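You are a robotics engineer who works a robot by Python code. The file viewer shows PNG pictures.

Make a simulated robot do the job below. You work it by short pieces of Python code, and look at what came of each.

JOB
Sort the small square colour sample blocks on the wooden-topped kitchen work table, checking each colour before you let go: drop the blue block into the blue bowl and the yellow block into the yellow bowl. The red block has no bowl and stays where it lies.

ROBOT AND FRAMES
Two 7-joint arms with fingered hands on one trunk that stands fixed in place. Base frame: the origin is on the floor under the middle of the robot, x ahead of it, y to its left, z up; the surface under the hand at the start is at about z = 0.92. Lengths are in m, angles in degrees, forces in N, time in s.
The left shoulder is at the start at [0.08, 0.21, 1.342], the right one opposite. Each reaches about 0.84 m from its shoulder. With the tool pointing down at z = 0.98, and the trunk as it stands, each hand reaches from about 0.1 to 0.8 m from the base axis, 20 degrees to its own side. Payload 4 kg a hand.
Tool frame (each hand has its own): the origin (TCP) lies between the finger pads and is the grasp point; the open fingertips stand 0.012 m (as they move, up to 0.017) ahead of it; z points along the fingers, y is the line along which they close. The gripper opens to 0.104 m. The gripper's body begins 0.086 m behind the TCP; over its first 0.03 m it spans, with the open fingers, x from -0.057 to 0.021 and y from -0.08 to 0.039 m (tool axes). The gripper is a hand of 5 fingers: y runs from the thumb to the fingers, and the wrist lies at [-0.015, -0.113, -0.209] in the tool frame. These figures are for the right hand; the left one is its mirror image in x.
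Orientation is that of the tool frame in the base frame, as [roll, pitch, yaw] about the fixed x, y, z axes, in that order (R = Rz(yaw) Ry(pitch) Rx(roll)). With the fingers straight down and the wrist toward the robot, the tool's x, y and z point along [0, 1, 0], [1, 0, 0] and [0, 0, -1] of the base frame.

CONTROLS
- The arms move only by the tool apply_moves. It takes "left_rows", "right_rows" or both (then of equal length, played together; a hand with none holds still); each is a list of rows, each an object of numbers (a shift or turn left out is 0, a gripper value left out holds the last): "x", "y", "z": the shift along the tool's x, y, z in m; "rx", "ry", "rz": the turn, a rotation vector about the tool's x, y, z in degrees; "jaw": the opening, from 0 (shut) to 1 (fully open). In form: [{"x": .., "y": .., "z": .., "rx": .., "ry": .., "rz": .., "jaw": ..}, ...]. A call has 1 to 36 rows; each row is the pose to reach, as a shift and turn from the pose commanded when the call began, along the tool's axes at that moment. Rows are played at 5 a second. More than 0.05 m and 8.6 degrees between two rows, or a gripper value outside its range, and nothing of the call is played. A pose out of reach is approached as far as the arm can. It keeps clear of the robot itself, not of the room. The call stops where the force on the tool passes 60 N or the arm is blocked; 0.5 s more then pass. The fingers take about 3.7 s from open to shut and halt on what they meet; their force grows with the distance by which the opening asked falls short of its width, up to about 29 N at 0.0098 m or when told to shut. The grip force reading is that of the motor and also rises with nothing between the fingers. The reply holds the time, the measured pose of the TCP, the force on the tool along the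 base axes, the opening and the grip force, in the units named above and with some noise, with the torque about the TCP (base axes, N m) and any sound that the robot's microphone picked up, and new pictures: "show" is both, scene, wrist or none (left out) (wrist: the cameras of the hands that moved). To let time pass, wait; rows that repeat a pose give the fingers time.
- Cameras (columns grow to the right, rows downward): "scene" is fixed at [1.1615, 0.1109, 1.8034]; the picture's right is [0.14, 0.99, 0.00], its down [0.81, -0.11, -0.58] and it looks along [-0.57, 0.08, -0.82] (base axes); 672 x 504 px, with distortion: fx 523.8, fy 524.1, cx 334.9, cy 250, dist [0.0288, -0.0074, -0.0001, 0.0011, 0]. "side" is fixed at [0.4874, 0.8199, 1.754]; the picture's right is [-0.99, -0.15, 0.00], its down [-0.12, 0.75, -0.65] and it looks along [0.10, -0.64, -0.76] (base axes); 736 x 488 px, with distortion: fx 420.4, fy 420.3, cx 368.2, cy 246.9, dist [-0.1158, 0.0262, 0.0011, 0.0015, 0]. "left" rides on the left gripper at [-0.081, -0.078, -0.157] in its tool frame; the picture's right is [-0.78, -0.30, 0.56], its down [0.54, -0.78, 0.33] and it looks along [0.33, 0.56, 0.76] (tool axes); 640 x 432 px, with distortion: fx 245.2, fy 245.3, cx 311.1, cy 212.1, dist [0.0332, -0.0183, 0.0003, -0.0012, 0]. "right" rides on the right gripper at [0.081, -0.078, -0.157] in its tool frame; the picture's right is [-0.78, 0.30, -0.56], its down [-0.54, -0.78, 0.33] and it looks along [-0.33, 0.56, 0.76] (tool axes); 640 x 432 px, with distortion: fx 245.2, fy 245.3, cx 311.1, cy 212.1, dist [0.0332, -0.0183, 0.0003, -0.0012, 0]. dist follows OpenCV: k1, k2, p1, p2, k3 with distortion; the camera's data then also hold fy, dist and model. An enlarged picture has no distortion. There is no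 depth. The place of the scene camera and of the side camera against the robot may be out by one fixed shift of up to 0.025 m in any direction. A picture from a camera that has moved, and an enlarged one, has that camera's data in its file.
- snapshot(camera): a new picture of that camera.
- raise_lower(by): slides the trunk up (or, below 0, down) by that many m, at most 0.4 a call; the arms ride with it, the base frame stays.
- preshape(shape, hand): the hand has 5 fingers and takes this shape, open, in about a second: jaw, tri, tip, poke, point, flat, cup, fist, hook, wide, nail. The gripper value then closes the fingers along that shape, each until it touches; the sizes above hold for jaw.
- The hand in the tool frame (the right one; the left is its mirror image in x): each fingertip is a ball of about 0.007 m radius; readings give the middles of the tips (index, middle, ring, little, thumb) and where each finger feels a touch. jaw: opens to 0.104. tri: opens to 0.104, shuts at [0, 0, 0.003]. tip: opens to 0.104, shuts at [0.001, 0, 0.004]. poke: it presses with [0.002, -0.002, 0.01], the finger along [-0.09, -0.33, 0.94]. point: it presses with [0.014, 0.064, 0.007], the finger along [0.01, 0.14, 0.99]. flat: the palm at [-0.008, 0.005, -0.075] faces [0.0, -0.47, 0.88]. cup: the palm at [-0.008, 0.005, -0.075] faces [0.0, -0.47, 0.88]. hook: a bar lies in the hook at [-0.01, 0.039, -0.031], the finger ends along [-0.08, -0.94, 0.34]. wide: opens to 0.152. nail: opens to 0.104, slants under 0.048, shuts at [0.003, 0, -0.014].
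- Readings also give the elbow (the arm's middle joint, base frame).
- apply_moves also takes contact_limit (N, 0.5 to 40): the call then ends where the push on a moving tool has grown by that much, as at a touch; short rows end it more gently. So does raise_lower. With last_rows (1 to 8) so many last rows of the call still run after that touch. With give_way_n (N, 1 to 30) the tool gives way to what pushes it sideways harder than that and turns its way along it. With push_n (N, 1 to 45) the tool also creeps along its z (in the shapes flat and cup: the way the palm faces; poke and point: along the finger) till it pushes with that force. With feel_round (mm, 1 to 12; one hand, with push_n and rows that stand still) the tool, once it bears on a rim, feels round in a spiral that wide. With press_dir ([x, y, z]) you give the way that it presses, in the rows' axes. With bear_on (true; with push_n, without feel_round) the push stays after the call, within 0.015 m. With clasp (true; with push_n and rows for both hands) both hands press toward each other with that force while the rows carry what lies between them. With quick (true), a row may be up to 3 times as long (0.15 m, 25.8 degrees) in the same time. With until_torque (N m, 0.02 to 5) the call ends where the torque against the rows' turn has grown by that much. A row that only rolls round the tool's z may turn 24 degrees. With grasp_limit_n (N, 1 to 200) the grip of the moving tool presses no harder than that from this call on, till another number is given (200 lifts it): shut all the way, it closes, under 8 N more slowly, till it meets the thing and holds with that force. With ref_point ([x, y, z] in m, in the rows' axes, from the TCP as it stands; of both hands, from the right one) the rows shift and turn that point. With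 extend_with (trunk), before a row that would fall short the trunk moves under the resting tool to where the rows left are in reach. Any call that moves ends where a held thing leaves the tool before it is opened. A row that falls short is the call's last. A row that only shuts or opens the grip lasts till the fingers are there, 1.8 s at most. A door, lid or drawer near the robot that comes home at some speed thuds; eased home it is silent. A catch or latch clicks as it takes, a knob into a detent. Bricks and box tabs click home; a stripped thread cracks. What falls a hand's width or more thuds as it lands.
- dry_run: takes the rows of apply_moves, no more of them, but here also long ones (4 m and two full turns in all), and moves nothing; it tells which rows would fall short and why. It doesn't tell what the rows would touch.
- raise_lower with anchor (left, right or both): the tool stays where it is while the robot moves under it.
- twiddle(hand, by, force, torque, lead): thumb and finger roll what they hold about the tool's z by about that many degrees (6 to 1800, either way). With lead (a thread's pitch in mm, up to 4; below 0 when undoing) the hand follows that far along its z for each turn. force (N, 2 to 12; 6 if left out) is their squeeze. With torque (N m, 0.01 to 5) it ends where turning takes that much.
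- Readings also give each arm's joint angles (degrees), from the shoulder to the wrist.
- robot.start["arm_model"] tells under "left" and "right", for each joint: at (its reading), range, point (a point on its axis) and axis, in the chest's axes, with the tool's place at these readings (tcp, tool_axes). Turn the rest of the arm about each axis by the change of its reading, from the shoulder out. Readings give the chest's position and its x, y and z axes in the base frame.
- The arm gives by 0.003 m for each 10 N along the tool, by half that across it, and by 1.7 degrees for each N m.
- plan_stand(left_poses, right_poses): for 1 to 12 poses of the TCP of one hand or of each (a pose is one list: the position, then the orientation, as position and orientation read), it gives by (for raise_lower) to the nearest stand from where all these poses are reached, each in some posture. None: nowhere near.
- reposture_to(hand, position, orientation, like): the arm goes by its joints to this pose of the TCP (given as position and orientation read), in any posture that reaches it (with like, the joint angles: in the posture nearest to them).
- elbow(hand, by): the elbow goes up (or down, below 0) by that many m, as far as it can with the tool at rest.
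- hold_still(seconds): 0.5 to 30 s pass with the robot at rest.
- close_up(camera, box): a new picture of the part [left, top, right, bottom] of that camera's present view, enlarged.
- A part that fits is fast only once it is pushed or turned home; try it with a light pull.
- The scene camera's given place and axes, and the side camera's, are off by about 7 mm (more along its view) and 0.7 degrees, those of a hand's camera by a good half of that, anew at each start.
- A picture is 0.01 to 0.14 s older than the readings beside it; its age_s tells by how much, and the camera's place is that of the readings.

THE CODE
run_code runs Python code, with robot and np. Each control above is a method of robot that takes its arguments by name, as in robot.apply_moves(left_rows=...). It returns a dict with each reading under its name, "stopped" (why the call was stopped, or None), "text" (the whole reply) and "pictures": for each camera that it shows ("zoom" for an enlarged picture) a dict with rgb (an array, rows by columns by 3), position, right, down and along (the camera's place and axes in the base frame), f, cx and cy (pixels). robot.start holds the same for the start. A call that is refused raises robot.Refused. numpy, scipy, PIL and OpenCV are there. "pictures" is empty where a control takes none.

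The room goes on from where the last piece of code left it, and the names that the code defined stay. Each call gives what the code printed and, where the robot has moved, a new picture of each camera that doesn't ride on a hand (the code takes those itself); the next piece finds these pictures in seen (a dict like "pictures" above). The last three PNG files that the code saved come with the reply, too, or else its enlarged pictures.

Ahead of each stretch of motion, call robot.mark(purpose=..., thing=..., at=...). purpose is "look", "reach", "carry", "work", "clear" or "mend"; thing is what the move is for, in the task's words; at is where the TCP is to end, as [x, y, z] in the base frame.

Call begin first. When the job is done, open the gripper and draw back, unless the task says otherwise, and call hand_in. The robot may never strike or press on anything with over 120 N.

Request:
begin()

```text
The code runs in /workdir/runs/start0.
time: 0.0
left_position: [0.411, 0.4271, 1.2808]
left_orientation: [-179.9, 0.1, 90.1]
left_wrist_force: [0.3, -0.4, 0.3]
left_torque: [0.03, 0.02, 0.0]
left_width: 0.1035
left_finger_force: 0.1
left_shape: jaw
left_fingertips: [[-0.006, 0.0588, 0.0033], [0.0105, 0.0591, 0.0043], [0.028, 0.0604, -0.0004], [0.0433, 0.0566, -0.019], [0.0001, -0.0593, 0.0017]]
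left_joint angles: [74.9, 72.7, -33.1, 101.5, 69.7, -110.7, 5.4]
left_elbow: [0.1407, 0.486, 1.238]
right_position: [0.5932, -0.0669, 1.1841]
right_orientation: [-179.8, 0.1, 90.0]
right_wrist_force: [0.0, -0.1, -0.1]
right_torque: [0.01, 0.01, -0.01]
right_width: 0.1038
right_finger_force: 0.0
right_shape: jaw
right_fingertips: [[0.0061, 0.0586, 0.002], [-0.0107, 0.0585, 0.0041], [-0.0279, 0.0592, -0.0001], [-0.0424, 0.0565, -0.019], [-0.0001, -0.0589, 0.0016]]
right_joint angles: [-36.0, 59.0, 27.6, 84.1, -31.2, -97.7, -3.2]
right_elbow: [0.2748, -0.0536, 1.1694]
trunk travel left (down, up): [-0.717, 0.123]
chest position: [0.0026, 0.0029, 1.3425]
chest axes: [[1.0, 0.0004, -0.0025], [-0.0004, 1.0, -0.0016], [0.0025, 0.0016, 1.0]]
at 0 s; pictures: scene, side
```

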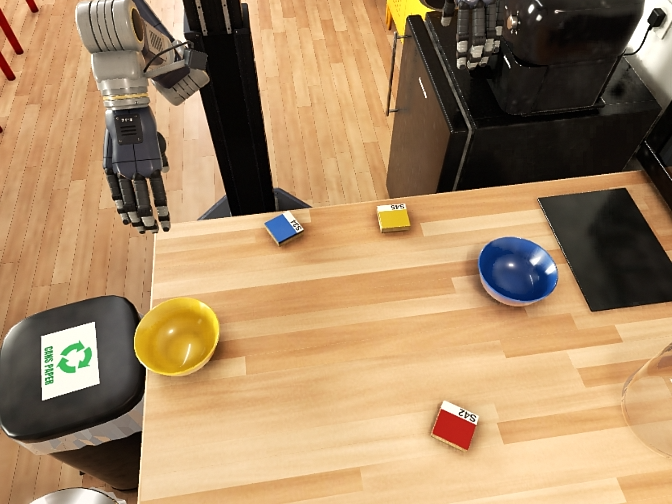

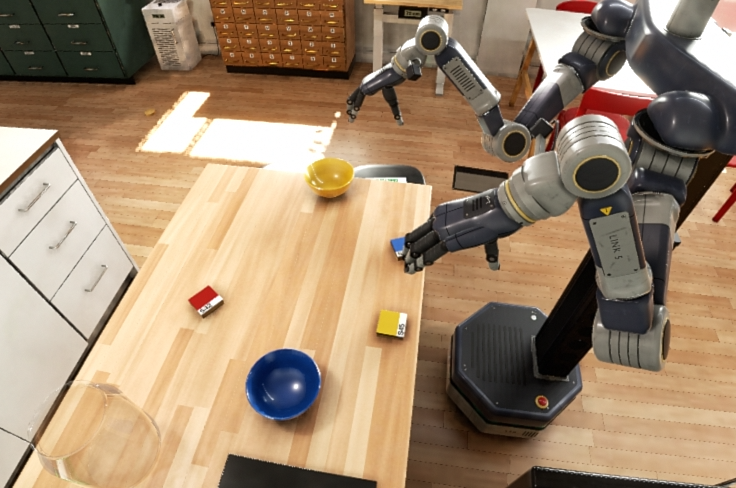

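```python
print(robot.start.keys())
for k,v in robot.start['pictures'].items():
    print(k,{a:b for a,b in v.items() if a!='rgb'})
print(robot.start['arm_model'])
from PIL import Image
Z={}
def zoom(name,cam,box):
    r=robot.close_up(camera=cam,box=box)
    p=r['pictures']['zoom']; Z[name]=p
    Image.fromarray(p['rgb']).save(name+'.png')
    print(name,p['rgb'].shape,{a:b for a,b in p.items() if a!='rgb'})
    return p
zoom('sb','scene',[245,198,325,258])
zoom('sy','scene',[354,188,434,248])
zoom('dy','side',[352,296,432,350])
```

```text
dict_keys(['stopped', 'text', 'time', 'left_position', 'left_orientation', 'left_wrist_force', 'left_torque', 'left_width', 'left_finger_force', 'left_shape', 'left_fingertips', 'left_joint angles', 'left_elbow', 'right_position', 'right_orientation', 'right_wrist_force', 'right_torque', 'right_width', 'right_finger_force', 'right_shape', 'right_fingertips', 'right_joint angles', 'right_elbow', 'trunk travel left (down, up)', 'chest position', 'chest axes', 'pictures', 'arm_model'])
scene {'position': array([1.1615, 0.1109, 1.8034]), 'right': array([0.1397, 0.9902, 0.    ]), 'down': array([ 0.8099, -0.1143, -0.5753]), 'along': array([-0.5696,  0.0804, -0.818 ]), 'f': 523.8, 'cx': 334.9, 'cy': 250.0, 'fy': 524.1, 'dist': array([ 0.0288, -0.0074, -0.0001,  0.0011,  0.    ]), 'model': 'radial', 'age_s': 0.061}
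right {'position': array([0.514 , 0.0154, 1.3406]), 'right': array([ 0.2976, -0.7748,  0.5579]), 'down': array([-0.7775, -0.5358, -0.3293]), 'along': array([ 0.554 , -0.3357, -0.7618]), 'f': 245.2, 'cx': 311.1, 'cy': 212.1, 'fy': 245.3, 'dist': array([ 0.0332, -0.0183,  0.0003, -0.0012,  0.    ]), 'model': 'radial', 'age_s': 0.027}
left {'position': array([0.3334, 0.3466, 1.4388]), 'right': array([-0.2954, -0.7774, -0.5554]), 'down': array([-0.7785,  0.5329, -0.3316]), 'along': array([ 0.5537,  0.3344, -0.7626]), 'f': 245.2, 'cx': 311.1, 'cy': 212.1, 'fy': 245.3, 'dist': array([ 0.0332, -0.0183,  0.0003, -0.0012,  0.    ]), 'model': 'radial', 'age_s': 0.035}
side {'position': array([0.4874, 0.8199, 1.754 ]), 'right': array([-0.9882, -0.1534,  0.    ]), 'down': array([-0.1167,  0.7517, -0.6491]), 'along': array([ 0.0996, -0.6414, -0.7607]), 'f': 420.4, 'cx': 368.2, 'cy': 246.9, 'fy': 420.3, 'dist': array([-0.1158,  0.0262,  0.0011,  0.0015,  0.    ]), 'model': 'radial', 'age_s': 0.07}
{'left': {'at': [74.87, 72.68, -33.09, 101.52, 69.75, -110.73, 5.41], 'range': [[-107.0, 107.0], [-66.0, 124.0], [-147.0, 147.0], [2.0, 147.0], [-164.0, 164.0], [-115.0, 115.0], [-172.0, 172.0]], 'point': [[0.0765, 0.2077, 0.0706], [0.0767, 0.2079, 0.0006], [0.0992, 0.2908, -0.026], [0.1399, 0.4825, -0.1041], [0.1833, 0.4555, -0.0204], [0.2911, 0.4373, 0.1518], [0.3334, 0.4374, 0.096]], 'axis': [[-0.0025, -0.0016, 1.0], [0.9653, -0.261, 0.002], [-0.2499, -0.9221, 0.2955], [0.7677, -0.3747, -0.5199], [-0.5283, 0.0891, -0.8443], [-0.0746, -0.9955, -0.0584], [-0.604, -0.0016, 0.797]], 'slides': [False, False, False, False, False, False, False], 'tcp': [0.4051, 0.4227, -0.0571], 'tool_axes': [[-0.0006, 1.0, 0.0015], [1.0, 0.0006, 0.0027], [0.0027, 0.0015, -1.0]]}, 'right': {'at': [-35.96, 59.0,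 27.6, 84.13, -31.24, -97.65, -3.18], 'range': [[-107.0, 107.0], [-66.0, 124.0], [-147.0, 147.0], [2.0, 147.0], [-164.0, 164.0], [-115.0, 115.0], [-172.0, 172.0]], 'point': [[0.0765, -0.2123, 0.0699], [0.0767, -0.2121, 0.0], [0.1392, -0.1668, -0.0462], [0.2724, -0.0587, -0.169], [0.3278, -0.0744, -0.0896], [0.4721, -0.0858, 0.0541], [0.5144, -0.0857, -0.0016]], 'axis': [[0.0025, 0.0016, -1.0], [0.5872, -0.8094, 0.0002], [0.6951, 0.5042, -0.5125], [0.3283, -0.8568, -0.3977], [0.7073, -0.0561, 0.7047], [-0.0441, -0.9984, -0.0352], [0.605, 0.0014, -0.7962]], 'slides': [False, False, False, False, False, False, False], 'tcp': [0.5864, -0.0704, -0.1546], 'tool_axes': [[0.0, 1.0, 0.0017], [1.0, 0.0, 0.004], [0.004, 0.0017, -1.0]]}}
sb (506, 672, 3) {'position': array([1.1615, 0.1109, 1.8034]), 'right': array([0.1397, 0.9902, 0.    ]), 'down': array([ 0.8099, -0.1143, -0.5753]), 'along': array([-0.5696,  0.0804, -0.818 ]), 'f': 4402.0, 'cx': 755.4, 'cy': 437.2, 'age_s': 0.061}
sy (506, 672, 3) {'position': array([1.1615, 0.1109, 1.8034]), 'right': array([0.1397, 0.9902, 0.    ]), 'down': array([ 0.8099, -0.1143, -0.5753]), 'along': array([-0.5696,  0.0804, -0.818 ]), 'f': 4406.4, 'cx': -160.5, 'cy': 521.7, 'age_s': 0.061}
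dy (486, 736, 3) {'position': array([0.4874, 0.8199, 1.754 ]), 'right': array([-0.9882, -0.1534,  0.    ]), 'down': array([-0.1167,  0.7517, -0.6491]), 'along': array([ 0.0996, -0.6414, -0.7607]), 'f': 3731.5, 'cx': 155.3, 'cy': -437.0, 'age_s': 0.07}
at 0 s; pictures: sb.png, sy.png, dy.png
```

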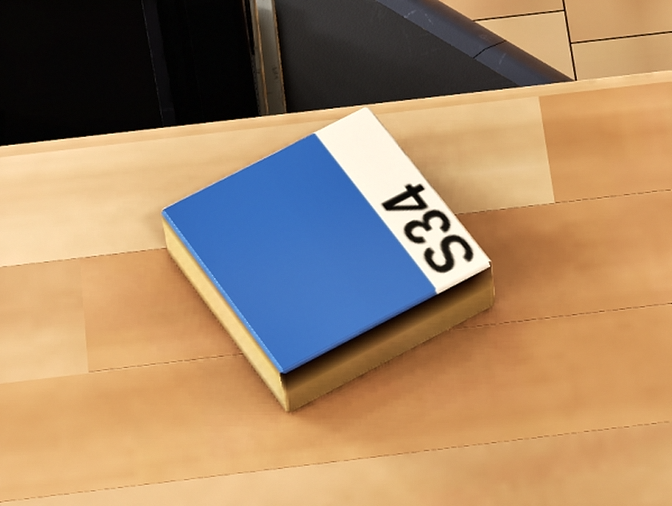

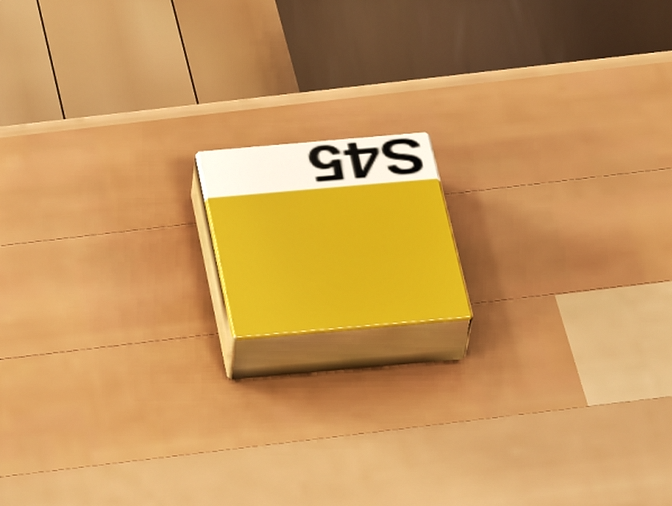

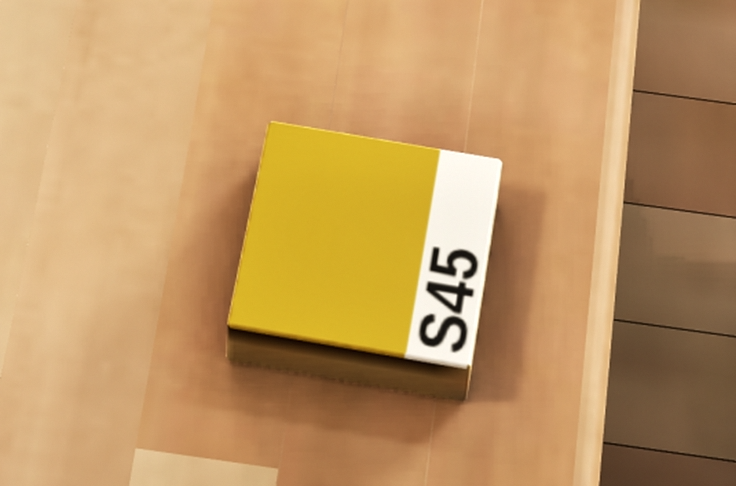

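```python
for h in ['left','right']:
    Image.fromarray(robot.start['pictures'][h]['rgb']).resize((1280,864),Image.LANCZOS).save(h+'.png')
zoom('db','side',[370,220,450,274])
```

```text
db (486, 736, 3) {'position': array([0.4874, 0.8199, 1.754 ]), 'right': array([-0.9882, -0.1534,  0.    ]), 'down': array([-0.1167,  0.7517, -0.6491]), 'along': array([ 0.0996, -0.6414, -0.7607]), 'f': 3769.9, 'cx': -8.3, 'cy': 242.7, 'age_s': 0.07}
at 0 s; pictures: left.png, right.png, db.png
```

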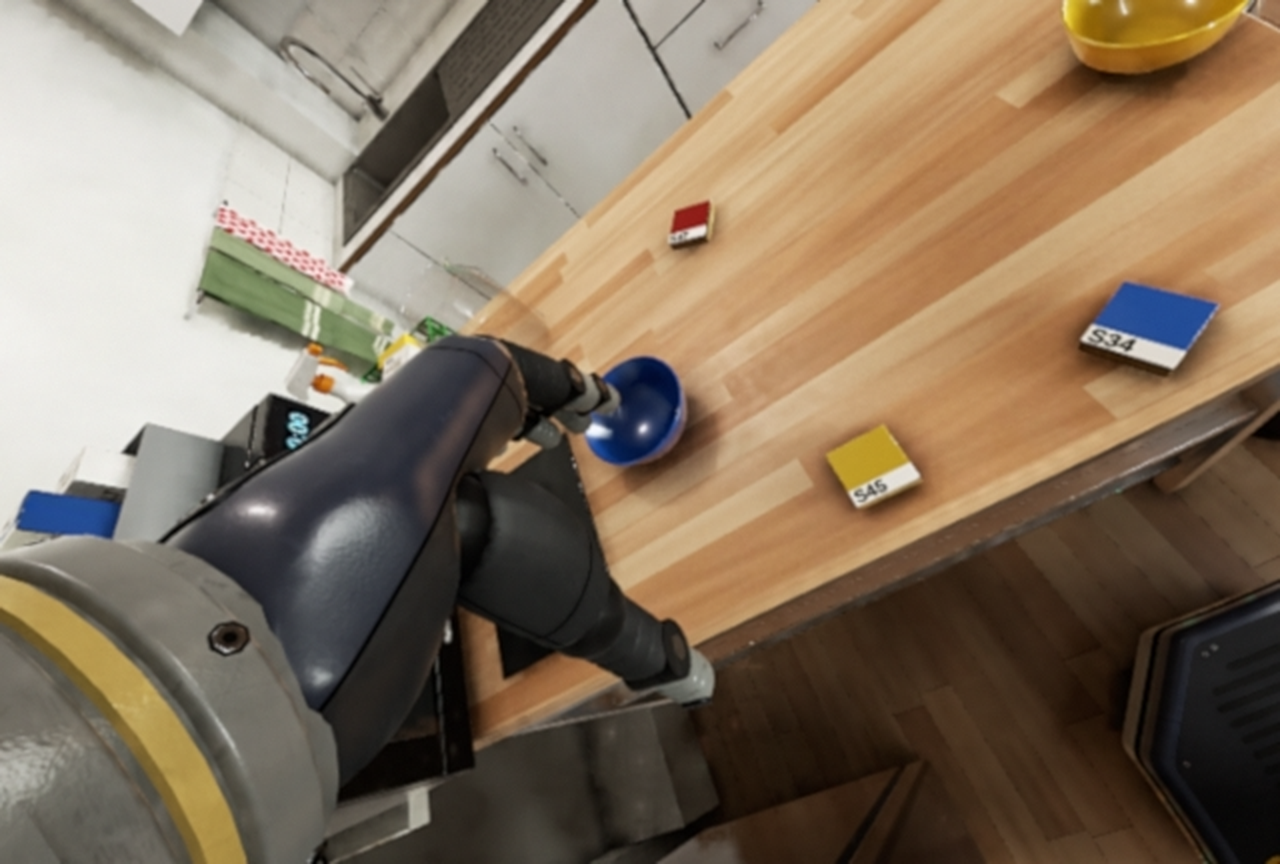

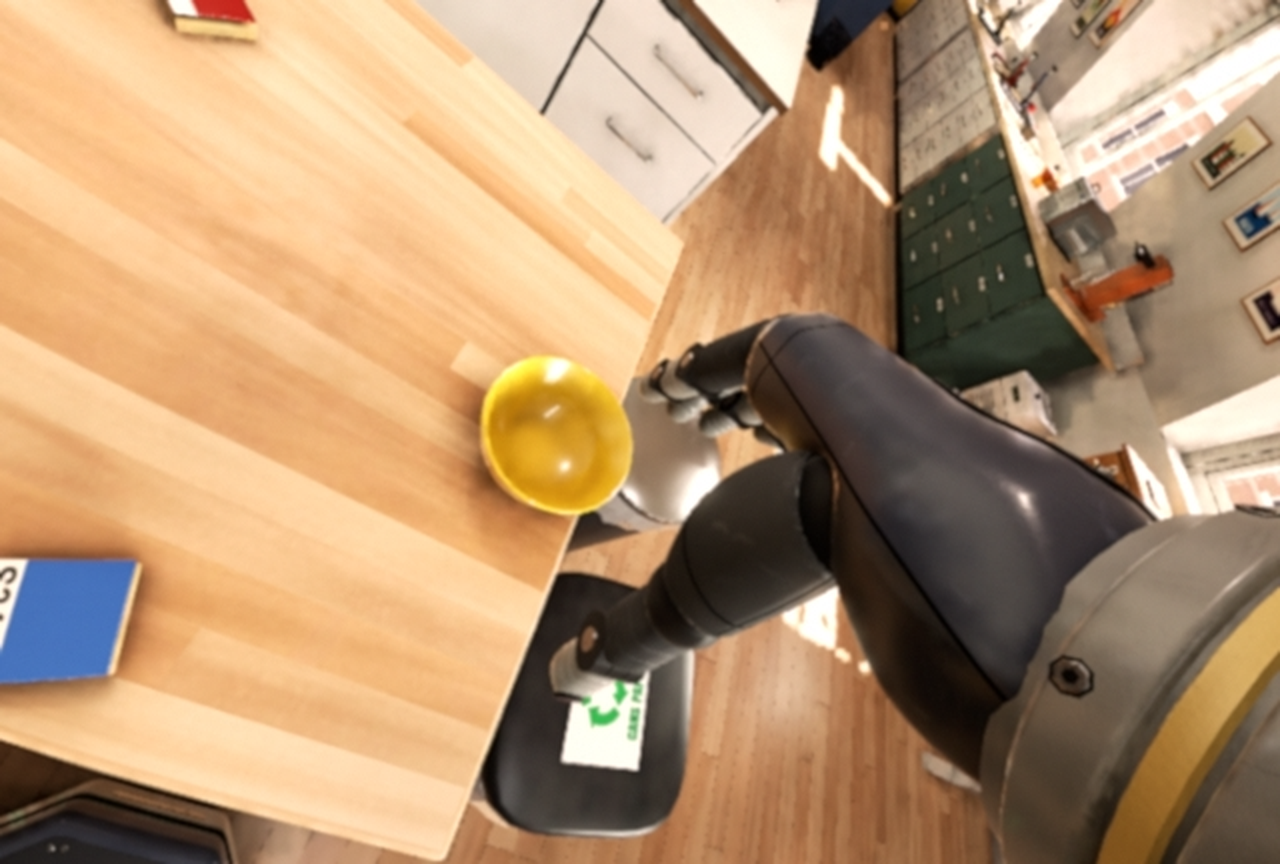

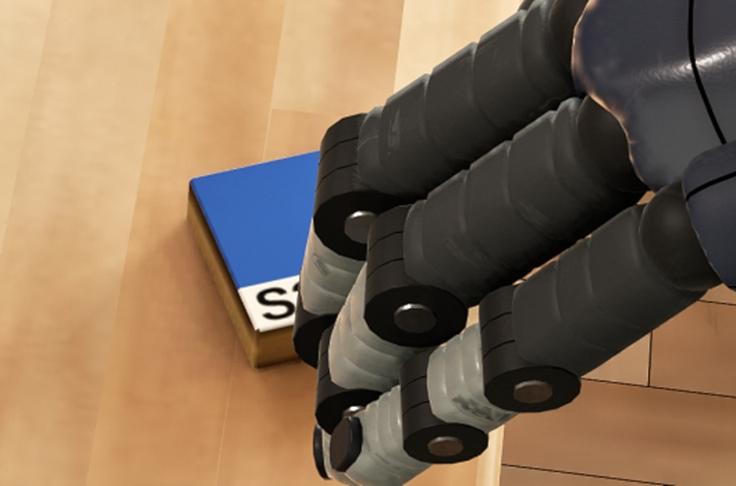

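```python
zoom('sr','scene',[410,392,500,460])
zoom('dr','side',[166,275,246,329])
```

```text
sr (506, 672, 3) {'position': array([1.1615, 0.1109, 1.8034]), 'right': array([0.1397, 0.9902, 0.    ]), 'down': array([ 0.8099, -0.1143, -0.5753]), 'along': array([-0.5696,  0.0804, -0.818 ]), 'f': 3916.3, 'cx': -556.4, 'cy': -1055.6, 'age_s': 0.061}
dr (486, 736, 3) {'position': array([0.4874, 0.8199, 1.754 ]), 'right': array([-0.9882, -0.1534,  0.    ]), 'down': array([-0.1167,  0.7517, -0.6491]), 'along': array([ 0.0996, -0.6414, -0.7607]), 'f': 3618.8, 'cx': 1800.2, 'cy': -243.9, 'age_s': 0.07}
at 0 s; pictures: sr.png, dr.png
```

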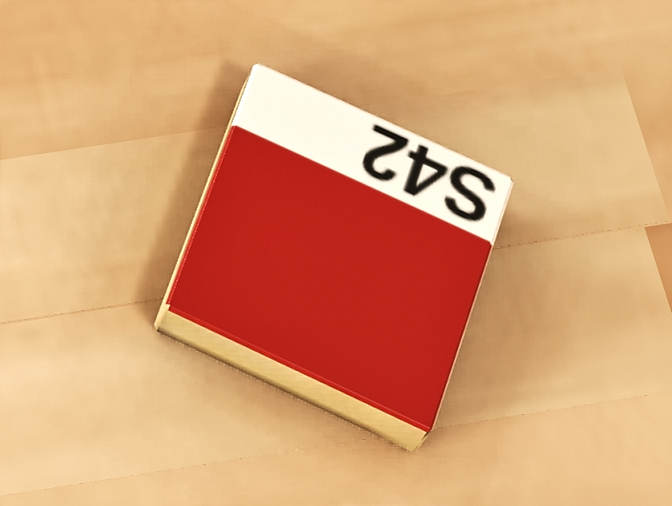

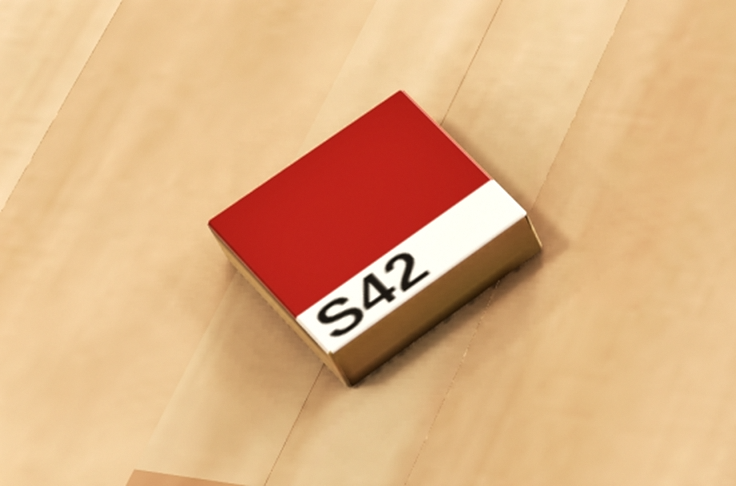

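```python
zoom('ly','left',[396,205,476,259])
zoom('lb','left',[530,135,620,195])
zoom('lr','left',[310,88,382,136])
```

```text
ly (435, 640, 3) {'position': array([0.3334, 0.3466, 1.4388]), 'right': array([-0.2954, -0.7774, -0.5554]), 'down': array([-0.7785,  0.5329, -0.3316]), 'along': array([ 0.5537,  0.3344, -0.7626]), 'f': 1985.9, 'cx': -684.8, 'cy': 57.1, 'age_s': 0.035}
lb (435, 640, 3) {'position': array([0.3334, 0.3466, 1.4388]), 'right': array([-0.2954, -0.7774, -0.5554]), 'down': array([-0.7785,  0.5329, -0.3316]), 'along': array([ 0.5537,  0.3344, -0.7626]), 'f': 1691.0, 'cx': -1492.8, 'cy': 541.8, 'age_s': 0.035}
lr (435, 640, 3) {'position': array([0.3334, 0.3466, 1.4388]), 'right': array([-0.2954, -0.7774, -0.5554]), 'down': array([-0.7785,  0.5329, -0.3316]), 'along': array([ 0.5537,  0.3344, -0.7626]), 'f': 2188.6, 'cx': 9.5, 'cy': 1105.3, 'age_s': 0.035}
at 0 s; pictures: ly.png, lb.png, lr.png
```

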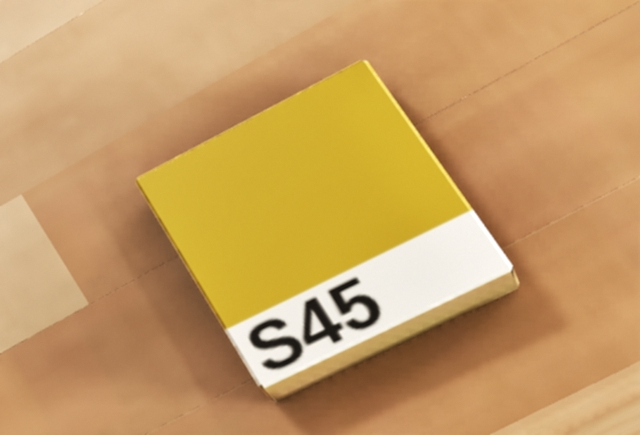

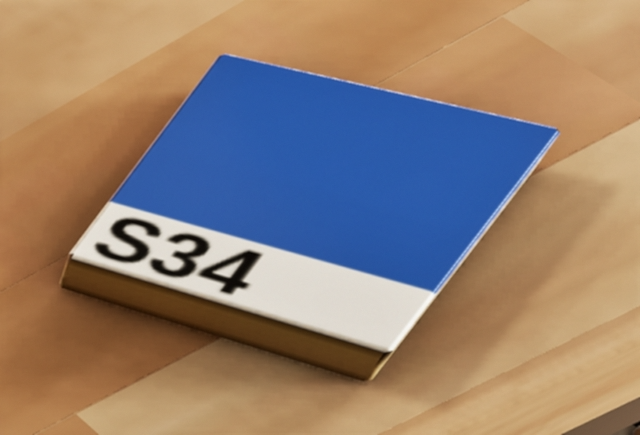

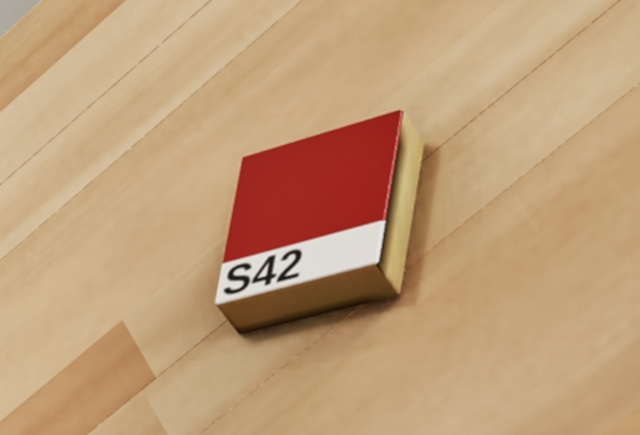

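```python
zoom('rb','right',[0,265,130,352])
zoom('rr','right',[60,0,150,60])
zoom('rY','right',[205,168,355,268])
```

```text
rb (435, 640, 3) {'position': array([0.514 , 0.0154, 1.3406]), 'right': array([ 0.2976, -0.7748,  0.5579]), 'down': array([-0.7775, -0.5358, -0.3293]), 'along': array([ 0.554 , -0.3357, -0.7618]), 'f': 1180.4, 'cx': 1496.0, 'cy': -244.1, 'age_s': 0.027}
rr (435, 640, 3) {'position': array([0.514 , 0.0154, 1.3406]), 'right': array([ 0.2976, -0.7748,  0.5579]), 'down': array([-0.7775, -0.5358, -0.3293]), 'along': array([ 0.554 , -0.3357, -0.7618]), 'f': 1712.4, 'cx': 1745.1, 'cy': 1478.8, 'age_s': 0.027}
rY (435, 640, 3) {'position': array([0.514 , 0.0154, 1.3406]), 'right': array([ 0.2976, -0.7748,  0.5579]), 'down': array([-0.7775, -0.5358, -0.3293]), 'along': array([ 0.554 , -0.3357, -0.7618]), 'f': 1051.0, 'cx': 451.7, 'cy': 192.2, 'age_s': 0.027}
at 0 s; pictures: rb.png, rr.png, rY.png
```

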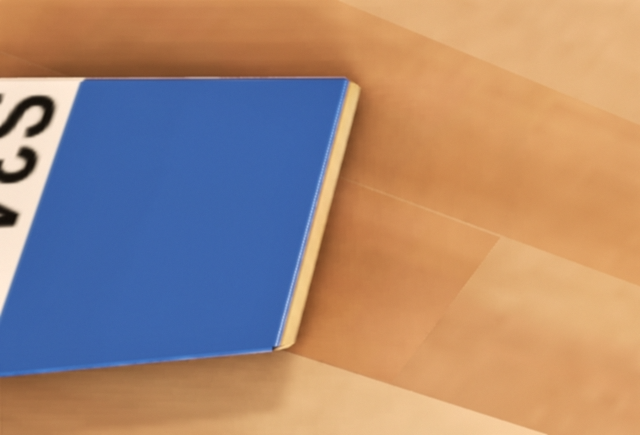

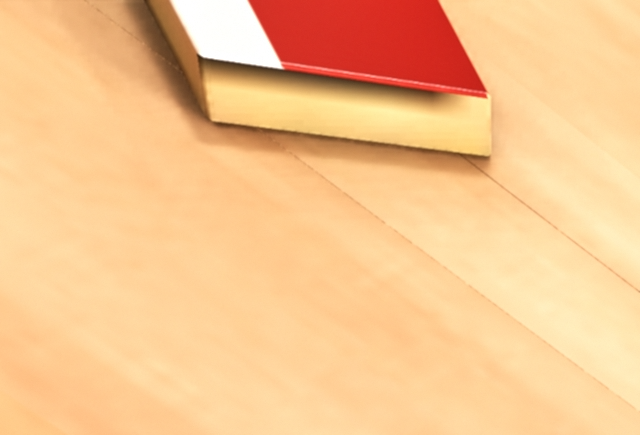

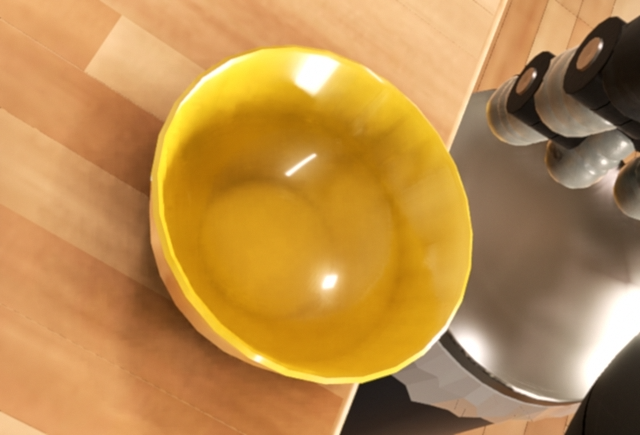

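```python
from scipy.spatial.transform import Rotation as Rot
from scipy.optimize import least_squares
obs=[
('sy','scene','Y',dict(A=(428,132),B=(195,152),C=(233,337),D=(473,317),c=(231,379),d=(465,359))),
('dy','side','Y',dict(A=(470,366),B=(502,159),C=(271,121),D=(228,325),a=(466,400),d=(227,359))),
('ly','left','Y',dict(A=(262,387),B=(514,267),C=(365,59),D=(136,180),a=(276,402),b=(519,287))),
('sb','scene','B',dict(A=(491,263),B=(366,107),C=(162,211),D=(282,374),a=(494,304),d=(288,412),c=(166,247))),
('db','side','B',dict(D=(190,179),A=(255,331),a=(257,367))),
('lb','left','B',dict(A=(71,253),B=(391,351),C=(559,130),D=(222,54),a=(61,287),b=(369,380))),
('rb','right','B',dict(D=(347,78),C=(275,349),d=(361,87),c=(294,345))),
('sr','scene','R',dict(A=(513,178),B=(255,63),C=(167,305),D=(431,431),c=(156,329),d=(415,451))),
('dr','side','R',dict(A=(330,354),B=(527,213),C=(402,90),D=(208,223),a=(350,386),b=(542,247))),
('lr','left','R',dict(A=(215,304),B=(379,263),C=(402,110),D=(242,157),a=(241,334),b=(399,294),c=(423,144))),
('rr','right','R',dict(B=(199,55),C=(489,96),b=(210,121),c=(491,156))),
]
cams=['scene','side','left','right']
def camR(p): return np.array([p['right'],p['down'],p['along']])
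def proj(p,X,d=np.zeros(6)):
    # d: offset in camera axes (pos, rotvec)
    R=camR(p); q=(np.asarray(X)-p['position'])@R.T-d[:3]
    q=Rot.from_rotvec(d[3:]).apply(q)
    return np.stack([p['f']*q[...,0]/q[...,2]+p['cx'],p['f']*q[...,1]/q[...,2]+p['cy']],-1)
def ray(p,uv,d=np.zeros(6)):
    R=camR(p); q=np.array([(uv[0]-p['cx'])/p['f'],(uv[1]-p['cy'])/p['f'],1])
    q=Rot.from_rotvec(d[3:]).inv().apply(q)
    return p['position']+d[:3]@R, q@R
def onz(p,uv,z,d=np.zeros(6)):
    o,v=ray(p,uv,d); return o+v*(z-o[2])/v[2]
cor=dict(A=(-1,1),B=(-1,-1),C=(1,-1),D=(1,1))
def corner(x,b,k):
    i='YBR'.index(b); cx,cy,th=x[3+3*i:6+3*i]; zt,s,h=x[:3]
    u,v=cor[k.upper()]
    c,sn=np.cos(th),np.sin(th)
    return np.array([cx+s/2*(u*c-v*sn),cy+s/2*(u*sn+v*c),zt+(h if k.isupper() else 0)])
def res(x):
    r=[]
    for n,c,b,o in obs:
        d=x[12+6*cams.index(c):18+6*cams.index(c)]
        for k,uv in o.items():
            r+=list((proj(Z[n],corner(x,b,k),d)-uv)/2.0)
    for i,c in enumerate(cams):
        d=x[12+6*i:18+6*i]
        r+=list(d[:3]/(0.014 if i<2 else 0.003)); r+=list(d[3:]/np.radians(0.5 if i<2 else 0.3))
    r.append((x[0]-0.92)/0.01)
    return np.array(r)
x0=np.r_[0.92,0.06,0.015,0.45,0.33,0,0.45,0.1,-1,0.85,0.35,-0.5,np.zeros(24)]
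S=least_squares(res,x0); X=S.x
np.set_printoptions(precision=4,suppress=True,linewidth=150)
sd=np.sqrt(np.diag(np.linalg.inv(S.jac.T@S.jac)))
print(S.cost,len(S.fun)); print(X[:3],sd[:3])
for i in range(3): print('YBR'[i],X[3+3*i:5+3*i],np.degrees(X[5+3*i]),sd[3+3*i:6+3*i])
for i in range(4): print(cams[i],X[12+6*i:15+6*i],np.degrees(X[15+6*i:18+6*i]))
zoom('sB','scene',[462,229,574,313]);zoom('dB','side',[222,342,346,424]);zoom('sY','scene',[120,293,236,380])
```

```text
17.255492673989668 147
[0.9204 0.0593 0.0166] [0.0046 0.0005 0.0003]
Y [0.4938 0.3378] -1.6730161363741882 [0.0023 0.0026 0.0042]
B [0.4894 0.1073] -64.22660435604901 [0.0023 0.0025 0.0041]
R [0.9315 0.3493] -33.68456586277911 [0.0047 0.0031 0.0043]
scene [ 0.0064 -0.0009  0.0079] [ 0.2507 -0.1114  0.0877]
side [0.0162 0.0059 0.005 ] [-0.3954  0.1506  0.4017]
left [-0.0017 -0.0009 -0.0028] [-0.1755 -0.2737 -0.0374]
right [-0.001   0.      0.0029] [ 0.192   0.1049 -0.0335]
sB (506, 672, 3) {'position': array([1.1615, 0.1109, 1.8034]), 'right': array([0.1397, 0.9902, 0.    ]), 'down': array([ 0.8099, -0.1143, -0.5753]), 'along': array([-0.5696,  0.0804, -0.818 ]), 'f': 3163.0, 'cx': -763.6, 'cy': 126.1, 'age_s': 0.061}
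dB (486, 736, 3) {'position': array([0.4874, 0.8199, 1.754 ]), 'right': array([-0.9882, -0.1534,  0.    ]), 'down': array([-0.1167,  0.7517, -0.6491]), 'along': array([ 0.0996, -0.6414, -0.7607]), 'f': 2330.7, 'cx': 850.1, 'cy': -530.3, 'age_s': 0.07}
sY (506, 672, 3) {'position': array([1.1615, 0.1109, 1.8034]), 'right': array([0.1397, 0.9902, 0.    ]), 'down': array([ 0.8099, -0.1143, -0.5753]), 'along': array([-0.5696,  0.0804, -0.818 ]), 'f': 3048.7, 'cx': 1246.5, 'cy': -249.1, 'age_s': 0.061}
at 0 s; pictures: sB.png, dB.png, sY.png
```

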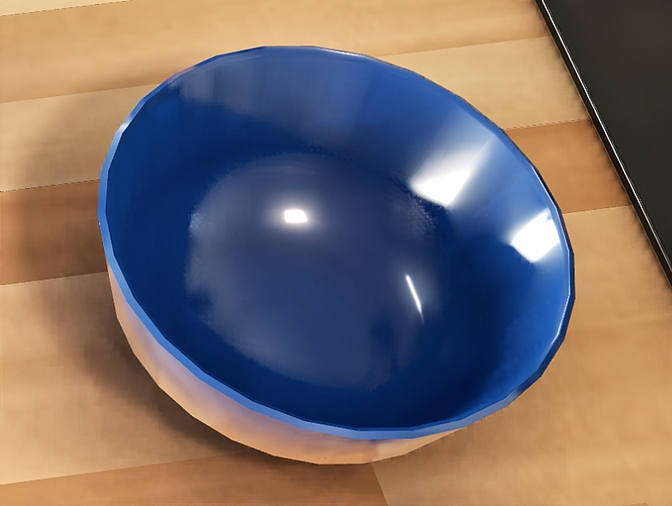

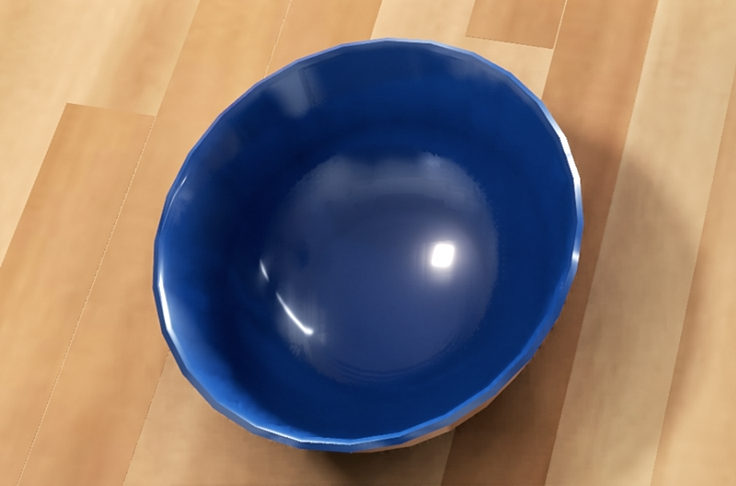

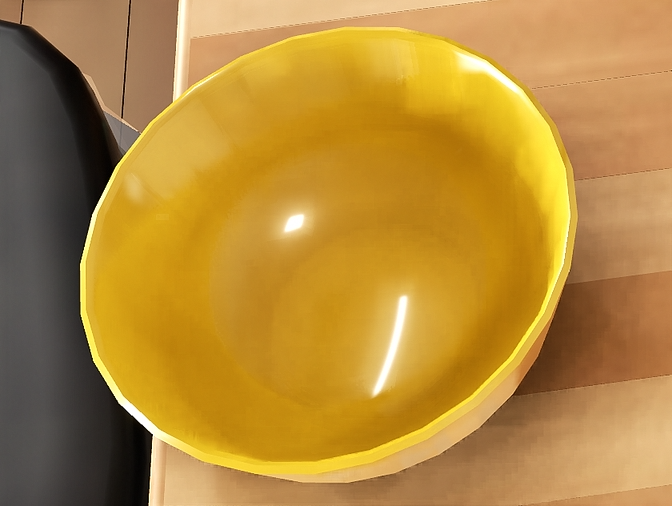

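```python
D={c:X[12+6*i:18+6*i] for i,c in enumerate(cams)}
rimB=[('sB','scene',[(99,215),(118,135),(190,66),(267,46),(370,56),(460,96),(533,167),(574,260),(558,345),(500,408),(400,438),(300,425),(200,379),(130,305)]),
('dB','side',[(153,288),(168,200),(230,104),(310,55),(392,39),(475,54),(540,100),(580,180),(578,262),(535,347),(455,421),(365,449),(270,440),(185,376)])]
rimY=[('sY','scene',[(80,290),(94,212),(175,102),(290,38),(400,28),(492,62),(555,126),(577,215),(555,305),(490,390),(380,458),(275,476),(170,445),(95,362)]),
('rY','right',[(157,165),(178,102),(225,62),(295,46),(370,69),(445,145),(472,240),(455,315),(400,369),(325,384),(250,362),(190,300)])]
def fitrim(rim,x0):
    def f(x):
        return [np.linalg.norm(onz(Z[n],uv,x[2],D[c])[:2]-x[:2])-x[3] for n,c,l in rim for uv in l]
    s=least_squares(f,x0); print(s.x,np.abs(s.fun).max()); return s.x
BB=fitrim(rimB,[0.68,0.5,0.98,0.07]); YB=fitrim(rimY,[0.72,-0.08,0.98,0.07])
print('edge',onz(Z['sb'],(0,147),.92,D['scene']),onz(Z['sy'],(672,52),.92,D['scene']),onz(Z['sY'],(178,0),.92,D['scene']))
import cv2
def und(p,uv):
    K=np.array([[p['f'],0,p['cx']],[0,p['fy'],p['cy']],[0,0,1]])
    q=cv2.undistortPoints(np.array([[uv]],float),K,p['dist'])[0,0]
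    return q*p['f']+[p['cx'],p['cy']]
P0=robot.start['pictures']
zoom('s1','scene',[380,0,672,220]);zoom('s2','side',[0,330,240,488]);zoom('s3','left',[0,130,330,400])
for h in ['left','right']:
  for nm,pp in [('blue',[0.489,0.107,0.932]),('yel',[0.494,0.338,0.932]),('BB',[*BB[:2],0.98]),('YB',[*YB[:2],0.98])]:
    out=[]
    for yaw in [0,26,60,90,116,140,180]:
        r=robot.plan_stand(**{h+'_poses':[[*map(float,pp),180,0,yaw]]})
        out.append((yaw,r.get('by') if r else None))
    print(h,nm,out)
print(r)
```

```text
[0.681  0.5281 0.9817 0.0717] 0.0009053016370284828
[ 0.7305 -0.0918  0.9813  0.0718] 0.0015079303707132702
edge [0.4364 0.0276 0.92  ] [0.4335 0.4427 0.92  ] [ 0.6029 -0.1595  0.92  ]
s1 (506, 672, 3) {'position': array([1.1615, 0.1109, 1.8034]), 'right': array([0.1397, 0.9902, 0.    ]), 'down': array([ 0.8099, -0.1143, -0.5753]), 'along': array([-0.5696,  0.0804, -0.818 ]), 'f': 1211.6, 'cx': -100.8, 'cy': 574.1, 'age_s': 0.061}
s2 (486, 736, 3) {'position': array([0.4874, 0.8199, 1.754 ]), 'right': array([-0.9882, -0.1534,  0.    ]), 'down': array([-0.1167,  0.7517, -0.6491]), 'along': array([ 0.0996, -0.6414, -0.7607]), 'f': 1084.3, 'cx': 1072.1, 'cy': -215.0, 'age_s': 0.07}
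s3 (435, 640, 3) {'position': array([0.3334, 0.3466, 1.4388]), 'right': array([-0.2954, -0.7774, -0.5554]), 'down': array([-0.7785,  0.5329, -0.3316]), 'along': array([ 0.5537,  0.3344, -0.7626]), 'f': 392.0, 'cx': 556.6, 'cy': 130.7, 'age_s': 0.035}
left blue [(0, 0.0), (26, 0.0), (60, 0.0), (90, 0.0), (116, 0.0), (140, 0.0), (180, -0.1)]
left yel [(0, -0.2), (26, -0.1), (60, 0.0), (90, 0.0), (116, 0.0), (140, 0.0), (180, 0.0)]
left BB [(0, None), (26, None), (60, None), (90, None), (116, None), (140, None), (180, None)]
left YB [(0, None), (26, None), (60, None), (90, None), (116, None), (140, None), (180, None)]
right blue [(0, None), (26, -0.2), (60, -0.1), (90, 0.0), (116, 0.0), (140, 0.0), (180, -0.1)]
right yel [(0, None), (26, None), (60, None), (90, None), (116, None), (140, None), (180, None)]
right BB [(0, None), (26, None), (60, None), (90, None), (116, None), (140, None), (180, None)]
right YB [(0, None), (26, None), (60, None), (90, -0.1), (116, -0.1), (140, None), (180, None)]
{'stopped': None, 'text': 'by: None', 'by': None, 'pictures': {}}
at 0 s; pictures: scene, side, s1.png, s2.png, s3.png
```

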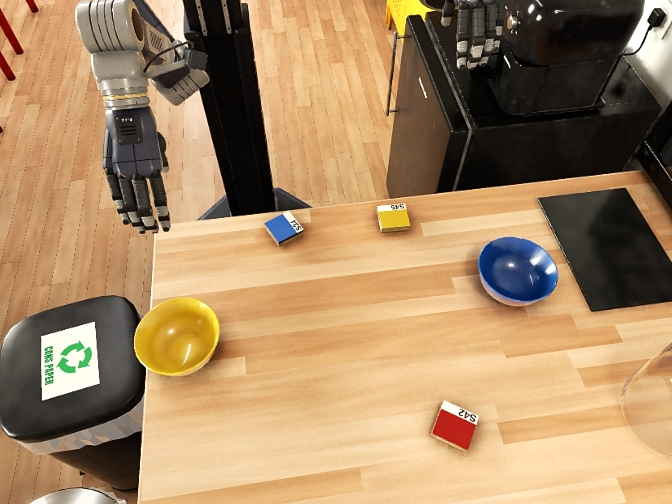

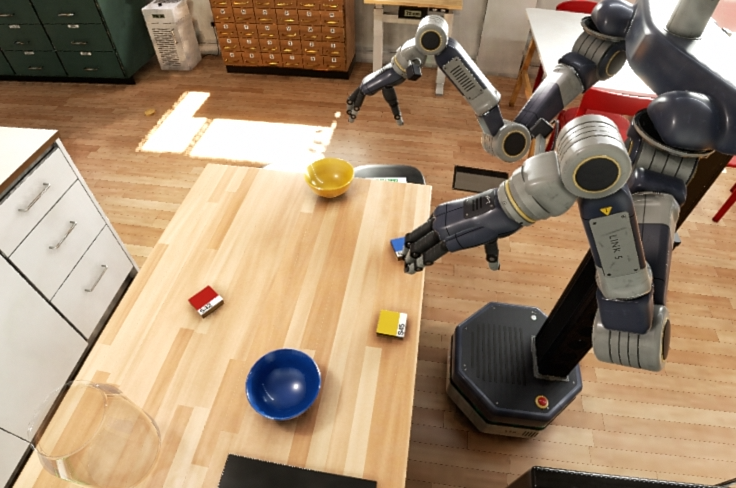

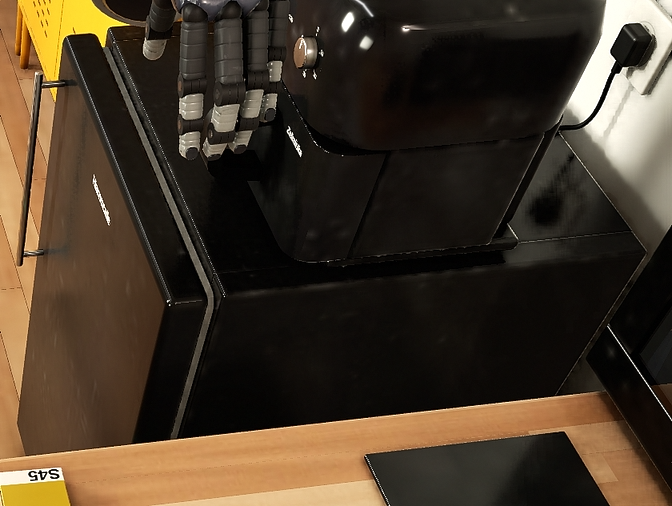

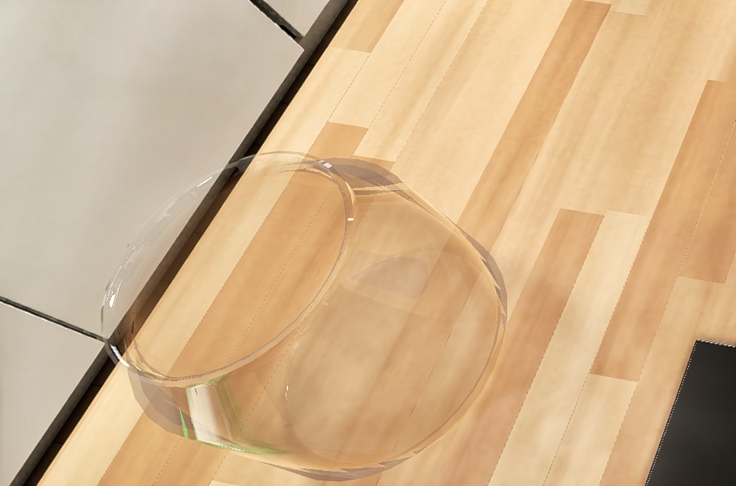

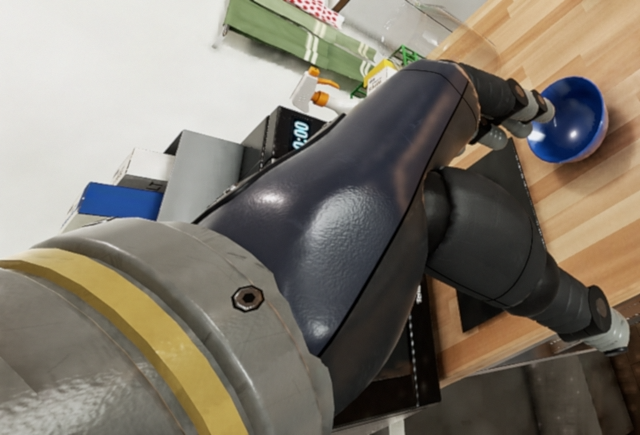

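```python
AM=robot.start['arm_model']
def Rm(yaw,tilt=0,side=0):
    # yaw: heading of tool y (0 = +x); tilt: fingers lean forward
    R0=np.array([[0,1,0],[1,0,0],[0,0,-1]],float).T
    return Rot.from_euler('z',yaw,degrees=True).as_matrix()@Rot.from_euler('y',-tilt,degrees=True).as_matrix()@Rot.from_euler('x',side,degrees=True).as_matrix()@R0
def eul(R): return list(map(float,Rot.from_matrix(R).as_euler('xyz',degrees=True)))
def fk(h,q,chest):
    m=AM[h]; R=np.eye(3); t=np.zeros(3); pts=[]
    for i in range(7):
        p=np.array(m['point'][i]); a=np.array(m['axis'][i]); a=a/np.linalg.norm(a)
        pts.append(R@p+t+chest)
        Ri=Rot.from_rotvec(a*np.radians(q[i]-m['at'][i])).as_matrix()
        t=t+R@(p-Ri@p); R=R@Ri
    return R@np.array(m['tcp'])+t+chest, R@np.array(m['tool_axes']).T, np.array(pts)
ch0=np.array(robot.start['chest position'])
print(fk('left',robot.start['left_joint angles'],ch0))
for nm,pp,yaws in [('BB',[*BB[:2],0.985],[0,15,26,40]),('YB',[*YB[:2],0.985],[0,-15,-25,-40])]:
    for tilt in [5,10,15,20,25,30,35,40,50]:
        print(nm,tilt,[(y,robot.plan_stand(left_poses=[[*map(float,pp),*eul(Rm(y,tilt))]])['by']) for y in yaws])
```

```text
(array([0.4077, 0.426 , 1.2855]), array([[-0.0018,  1.    ,  0.0031],
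       [ 1.    ,  0.0018,  0.0021],
       [ 0.0021,  0.0031, -1.    ]]), array([[0.0791, 0.2106, 1.4131],
       [0.0793, 0.2108, 1.3431],
       [0.1018, 0.2937, 1.3165],
       [0.1424, 0.4855, 1.2385],
       [0.1858, 0.4585, 1.3222],
       [0.2936, 0.4403, 1.4944],
       [0.336 , 0.4405, 1.4386]]))
BB 5 [(0, None), (15, -0.1), (26, -0.1), (40, -0.1)]
BB 10 [(0, -0.1), (15, -0.1), (26, -0.1), (40, -0.1)]
BB 15 [(0, -0.2), (15, -0.2), (26, -0.2), (40, -0.2)]
BB 20 [(0, -0.2), (15, -0.2), (26, -0.2), (40, -0.2)]
BB 25 [(0, -0.2), (15, -0.2), (26, -0.2), (40, -0.2)]
BB 30 [(0, -0.2), (15, -0.2), (26, -0.2), (40, -0.2)]
BB 35 [(0, -0.2), (15, -0.2), (26, -0.2), (40, -0.2)]
BB 40 [(0, -0.2), (15, -0.2), (26, -0.2), (40, -0.2)]
BB 50 [(0, -0.3), (15, -0.2), (26, -0.2), (40, -0.2)]
YB 5 [(0, None), (-15, None), (-25, None), (-40, None)]
YB 10 [(0, None), (-15, None), (-25, None), (-40, None)]
YB 15 [(0, None), (-15, -0.2), (-25, -0.2), (-40, -0.2)]
YB 20 [(0, None), (-15, -0.3), (-25, -0.2), (-40, -0.2)]
YB 25 [(0, None), (-15, -0.3), (-25, -0.2), (-40, -0.2)]
YB 30 [(0, -0.4), (-15, -0.3), (-25, -0.2), (-40, -0.2)]
YB 35 [(0, -0.4), (-15, -0.4), (-25, -0.2), (-40, -0.2)]
YB 40 [(0, -0.4), (-15, -0.4), (-25, -0.2), (-40, -0.2)]
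YB 50 [(0, -0.1), (-15, -0.4), (-25, -0.3), (-40, -0.3)]
at 0 s; pictures: scene, side
```

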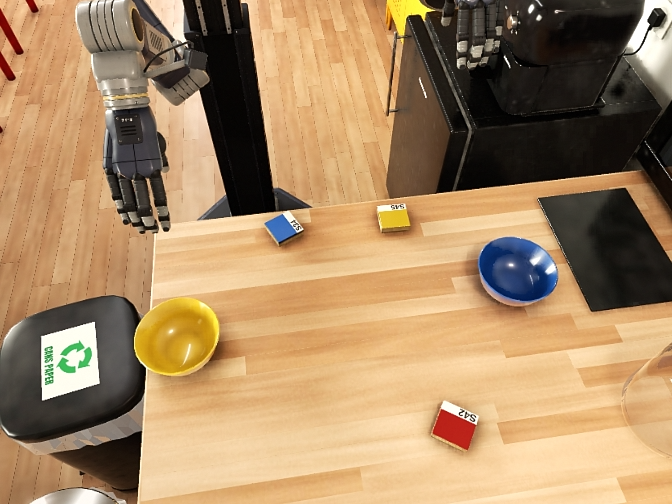

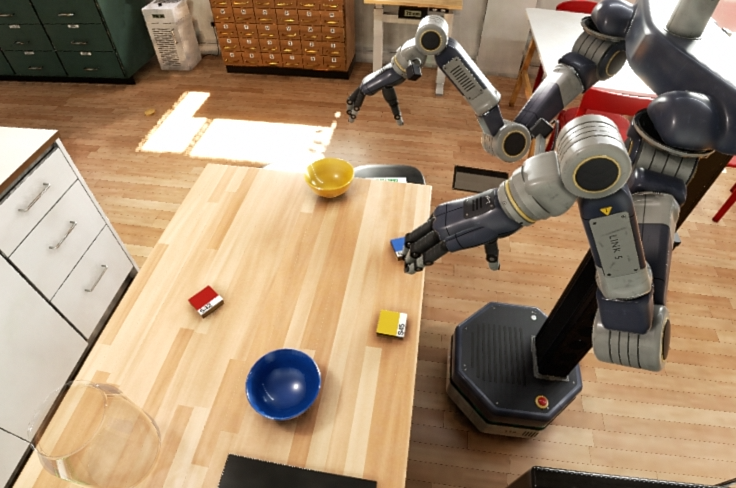

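```python
q0=np.array(robot.start['left_joint angles'])
for q4 in [2,10,20,30,40,50,60,80]:
    q=q0.copy(); q[3]=q4; _,_,pts=fk('left',q,ch0); print(q4,np.linalg.norm(pts[5]-pts[1]))
def tri(rs):
    A=np.zeros((3,3));b=np.zeros(3)
    for o,v in rs:
        v=v/np.linalg.norm(v); M=np.eye(3)-np.outer(v,v); A+=M;b+=M@o
    x=np.linalg.solve(A,b)
    return x,[np.linalg.norm(np.cross(x-o,v/np.linalg.norm(v))) for o,v in rs]
print('fridge corner',tri([ray(Z['s1'],(168,303),D['scene']),ray(P0['side'],und(P0['side'],(533,467)),D['side'])]))
for uv in [(300,262),(510,245),(65,37),(645,250)]:
    print(uv,onz(Z['s1'],uv,0.85,D['scene']))
for z in [0.95,1.0,1.05,1.1,1.15]: print('knob',onz(Z['s1'],(305,50),z,D['scene']),'handle',onz(Z['s1'],(210,175),z,D['scene']))
sh=np.array([0.0793,0.2108,1.343])
for nm,pp,yaw in [('BB',[*BB[:2],0.975],26),('YB',[*YB[:2],0.975],-25)]:
    for tilt in [10,15,20,25,30,35]:
        w=np.array(pp)+Rm(yaw,tilt)@np.array([0.015,-0.113,-0.209])
        print(nm,tilt,[round(np.linalg.norm(w-sh-[0,0,dz]),3) for dz in [0,-.05,-.1,-.15,-.2]])
```

```text
2 0.5991275833181404
10 0.5941472088680184
20 0.5838553623225125
30 0.5691200239701775
40 0.5500533386366788
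50 0.5268004153150913
60 0.4995382227993869
80 0.4338448911135226
fridge corner (array([0.169 , 0.5708, 0.8408]), [np.float64(0.002406218461694107), np.float64(0.0024062184616942717)])
(300, 262) [0.13   0.7359 0.85  ]
(510, 245) [0.1352 0.9909 0.85  ]
(65, 37) [-0.3591  0.5651  0.85  ]
(645, 250) [0.1653 1.1445 0.85  ]
knob [-0.1318  0.8026  0.95  ] handle [0.0868 0.6186 0.95  ]
knob [-0.0558  0.7622  1.    ] handle [0.1499 0.5891 1.    ]
knob [0.0203 0.7218 1.05  ] handle [0.2131 0.5595 1.05  ]
knob [0.0963 0.6814 1.1   ] handle [0.2762 0.53   1.1   ]
knob [0.1724 0.641  1.15  ] handle [0.3394 0.5005 1.15  ]
BB 10 [np.float64(0.564), np.float64(0.55), np.float64(0.54), np.float64(0.534), np.float64(0.534)]
BB 15 [np.float64(0.554), np.float64(0.538), np.float64(0.527), np.float64(0.52), np.float64(0.518)]
BB 20 [np.float64(0.546), np.float64(0.528), np.float64(0.515), np.float64(0.507), np.float64(0.504)]
BB 25 [np.float64(0.54), np.float64(0.521), np.float64(0.506), np.float64(0.496), np.float64(0.491)]
BB 30 [np.float64(0.537), np.float64(0.516), np.float64(0.5), np.float64(0.488), np.float64(0.481)]
BB 35 [np.float64(0.537), np.float64(0.514), np.float64(0.496), np.float64(0.482), np.float64(0.473)]
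YB 10 [np.float64(0.599), np.float64(0.586), np.float64(0.577), np.float64(0.572), np.float64(0.571)]
YB 15 [np.float64(0.588), np.float64(0.574), np.float64(0.563), np.float64(0.557), np.float64(0.555)]
YB 20 [np.float64(0.58), np.float64(0.564), np.float64(0.552), np.float64(0.544), np.float64(0.541)]
YB 25 [np.float64(0.574), np.float64(0.556), np.float64(0.542), np.float64(0.533), np.float64(0.528)]
YB 30 [np.float64(0.57), np.float64(0.551), np.float64(0.536), np.float64(0.524), np.float64(0.518)]
YB 35 [np.float64(0.569), np.float64(0.548), np.float64(0.531), np.float64(0.518), np.float64(0.51)]
at 0 s; pictures: none, as the robot has not moved
```

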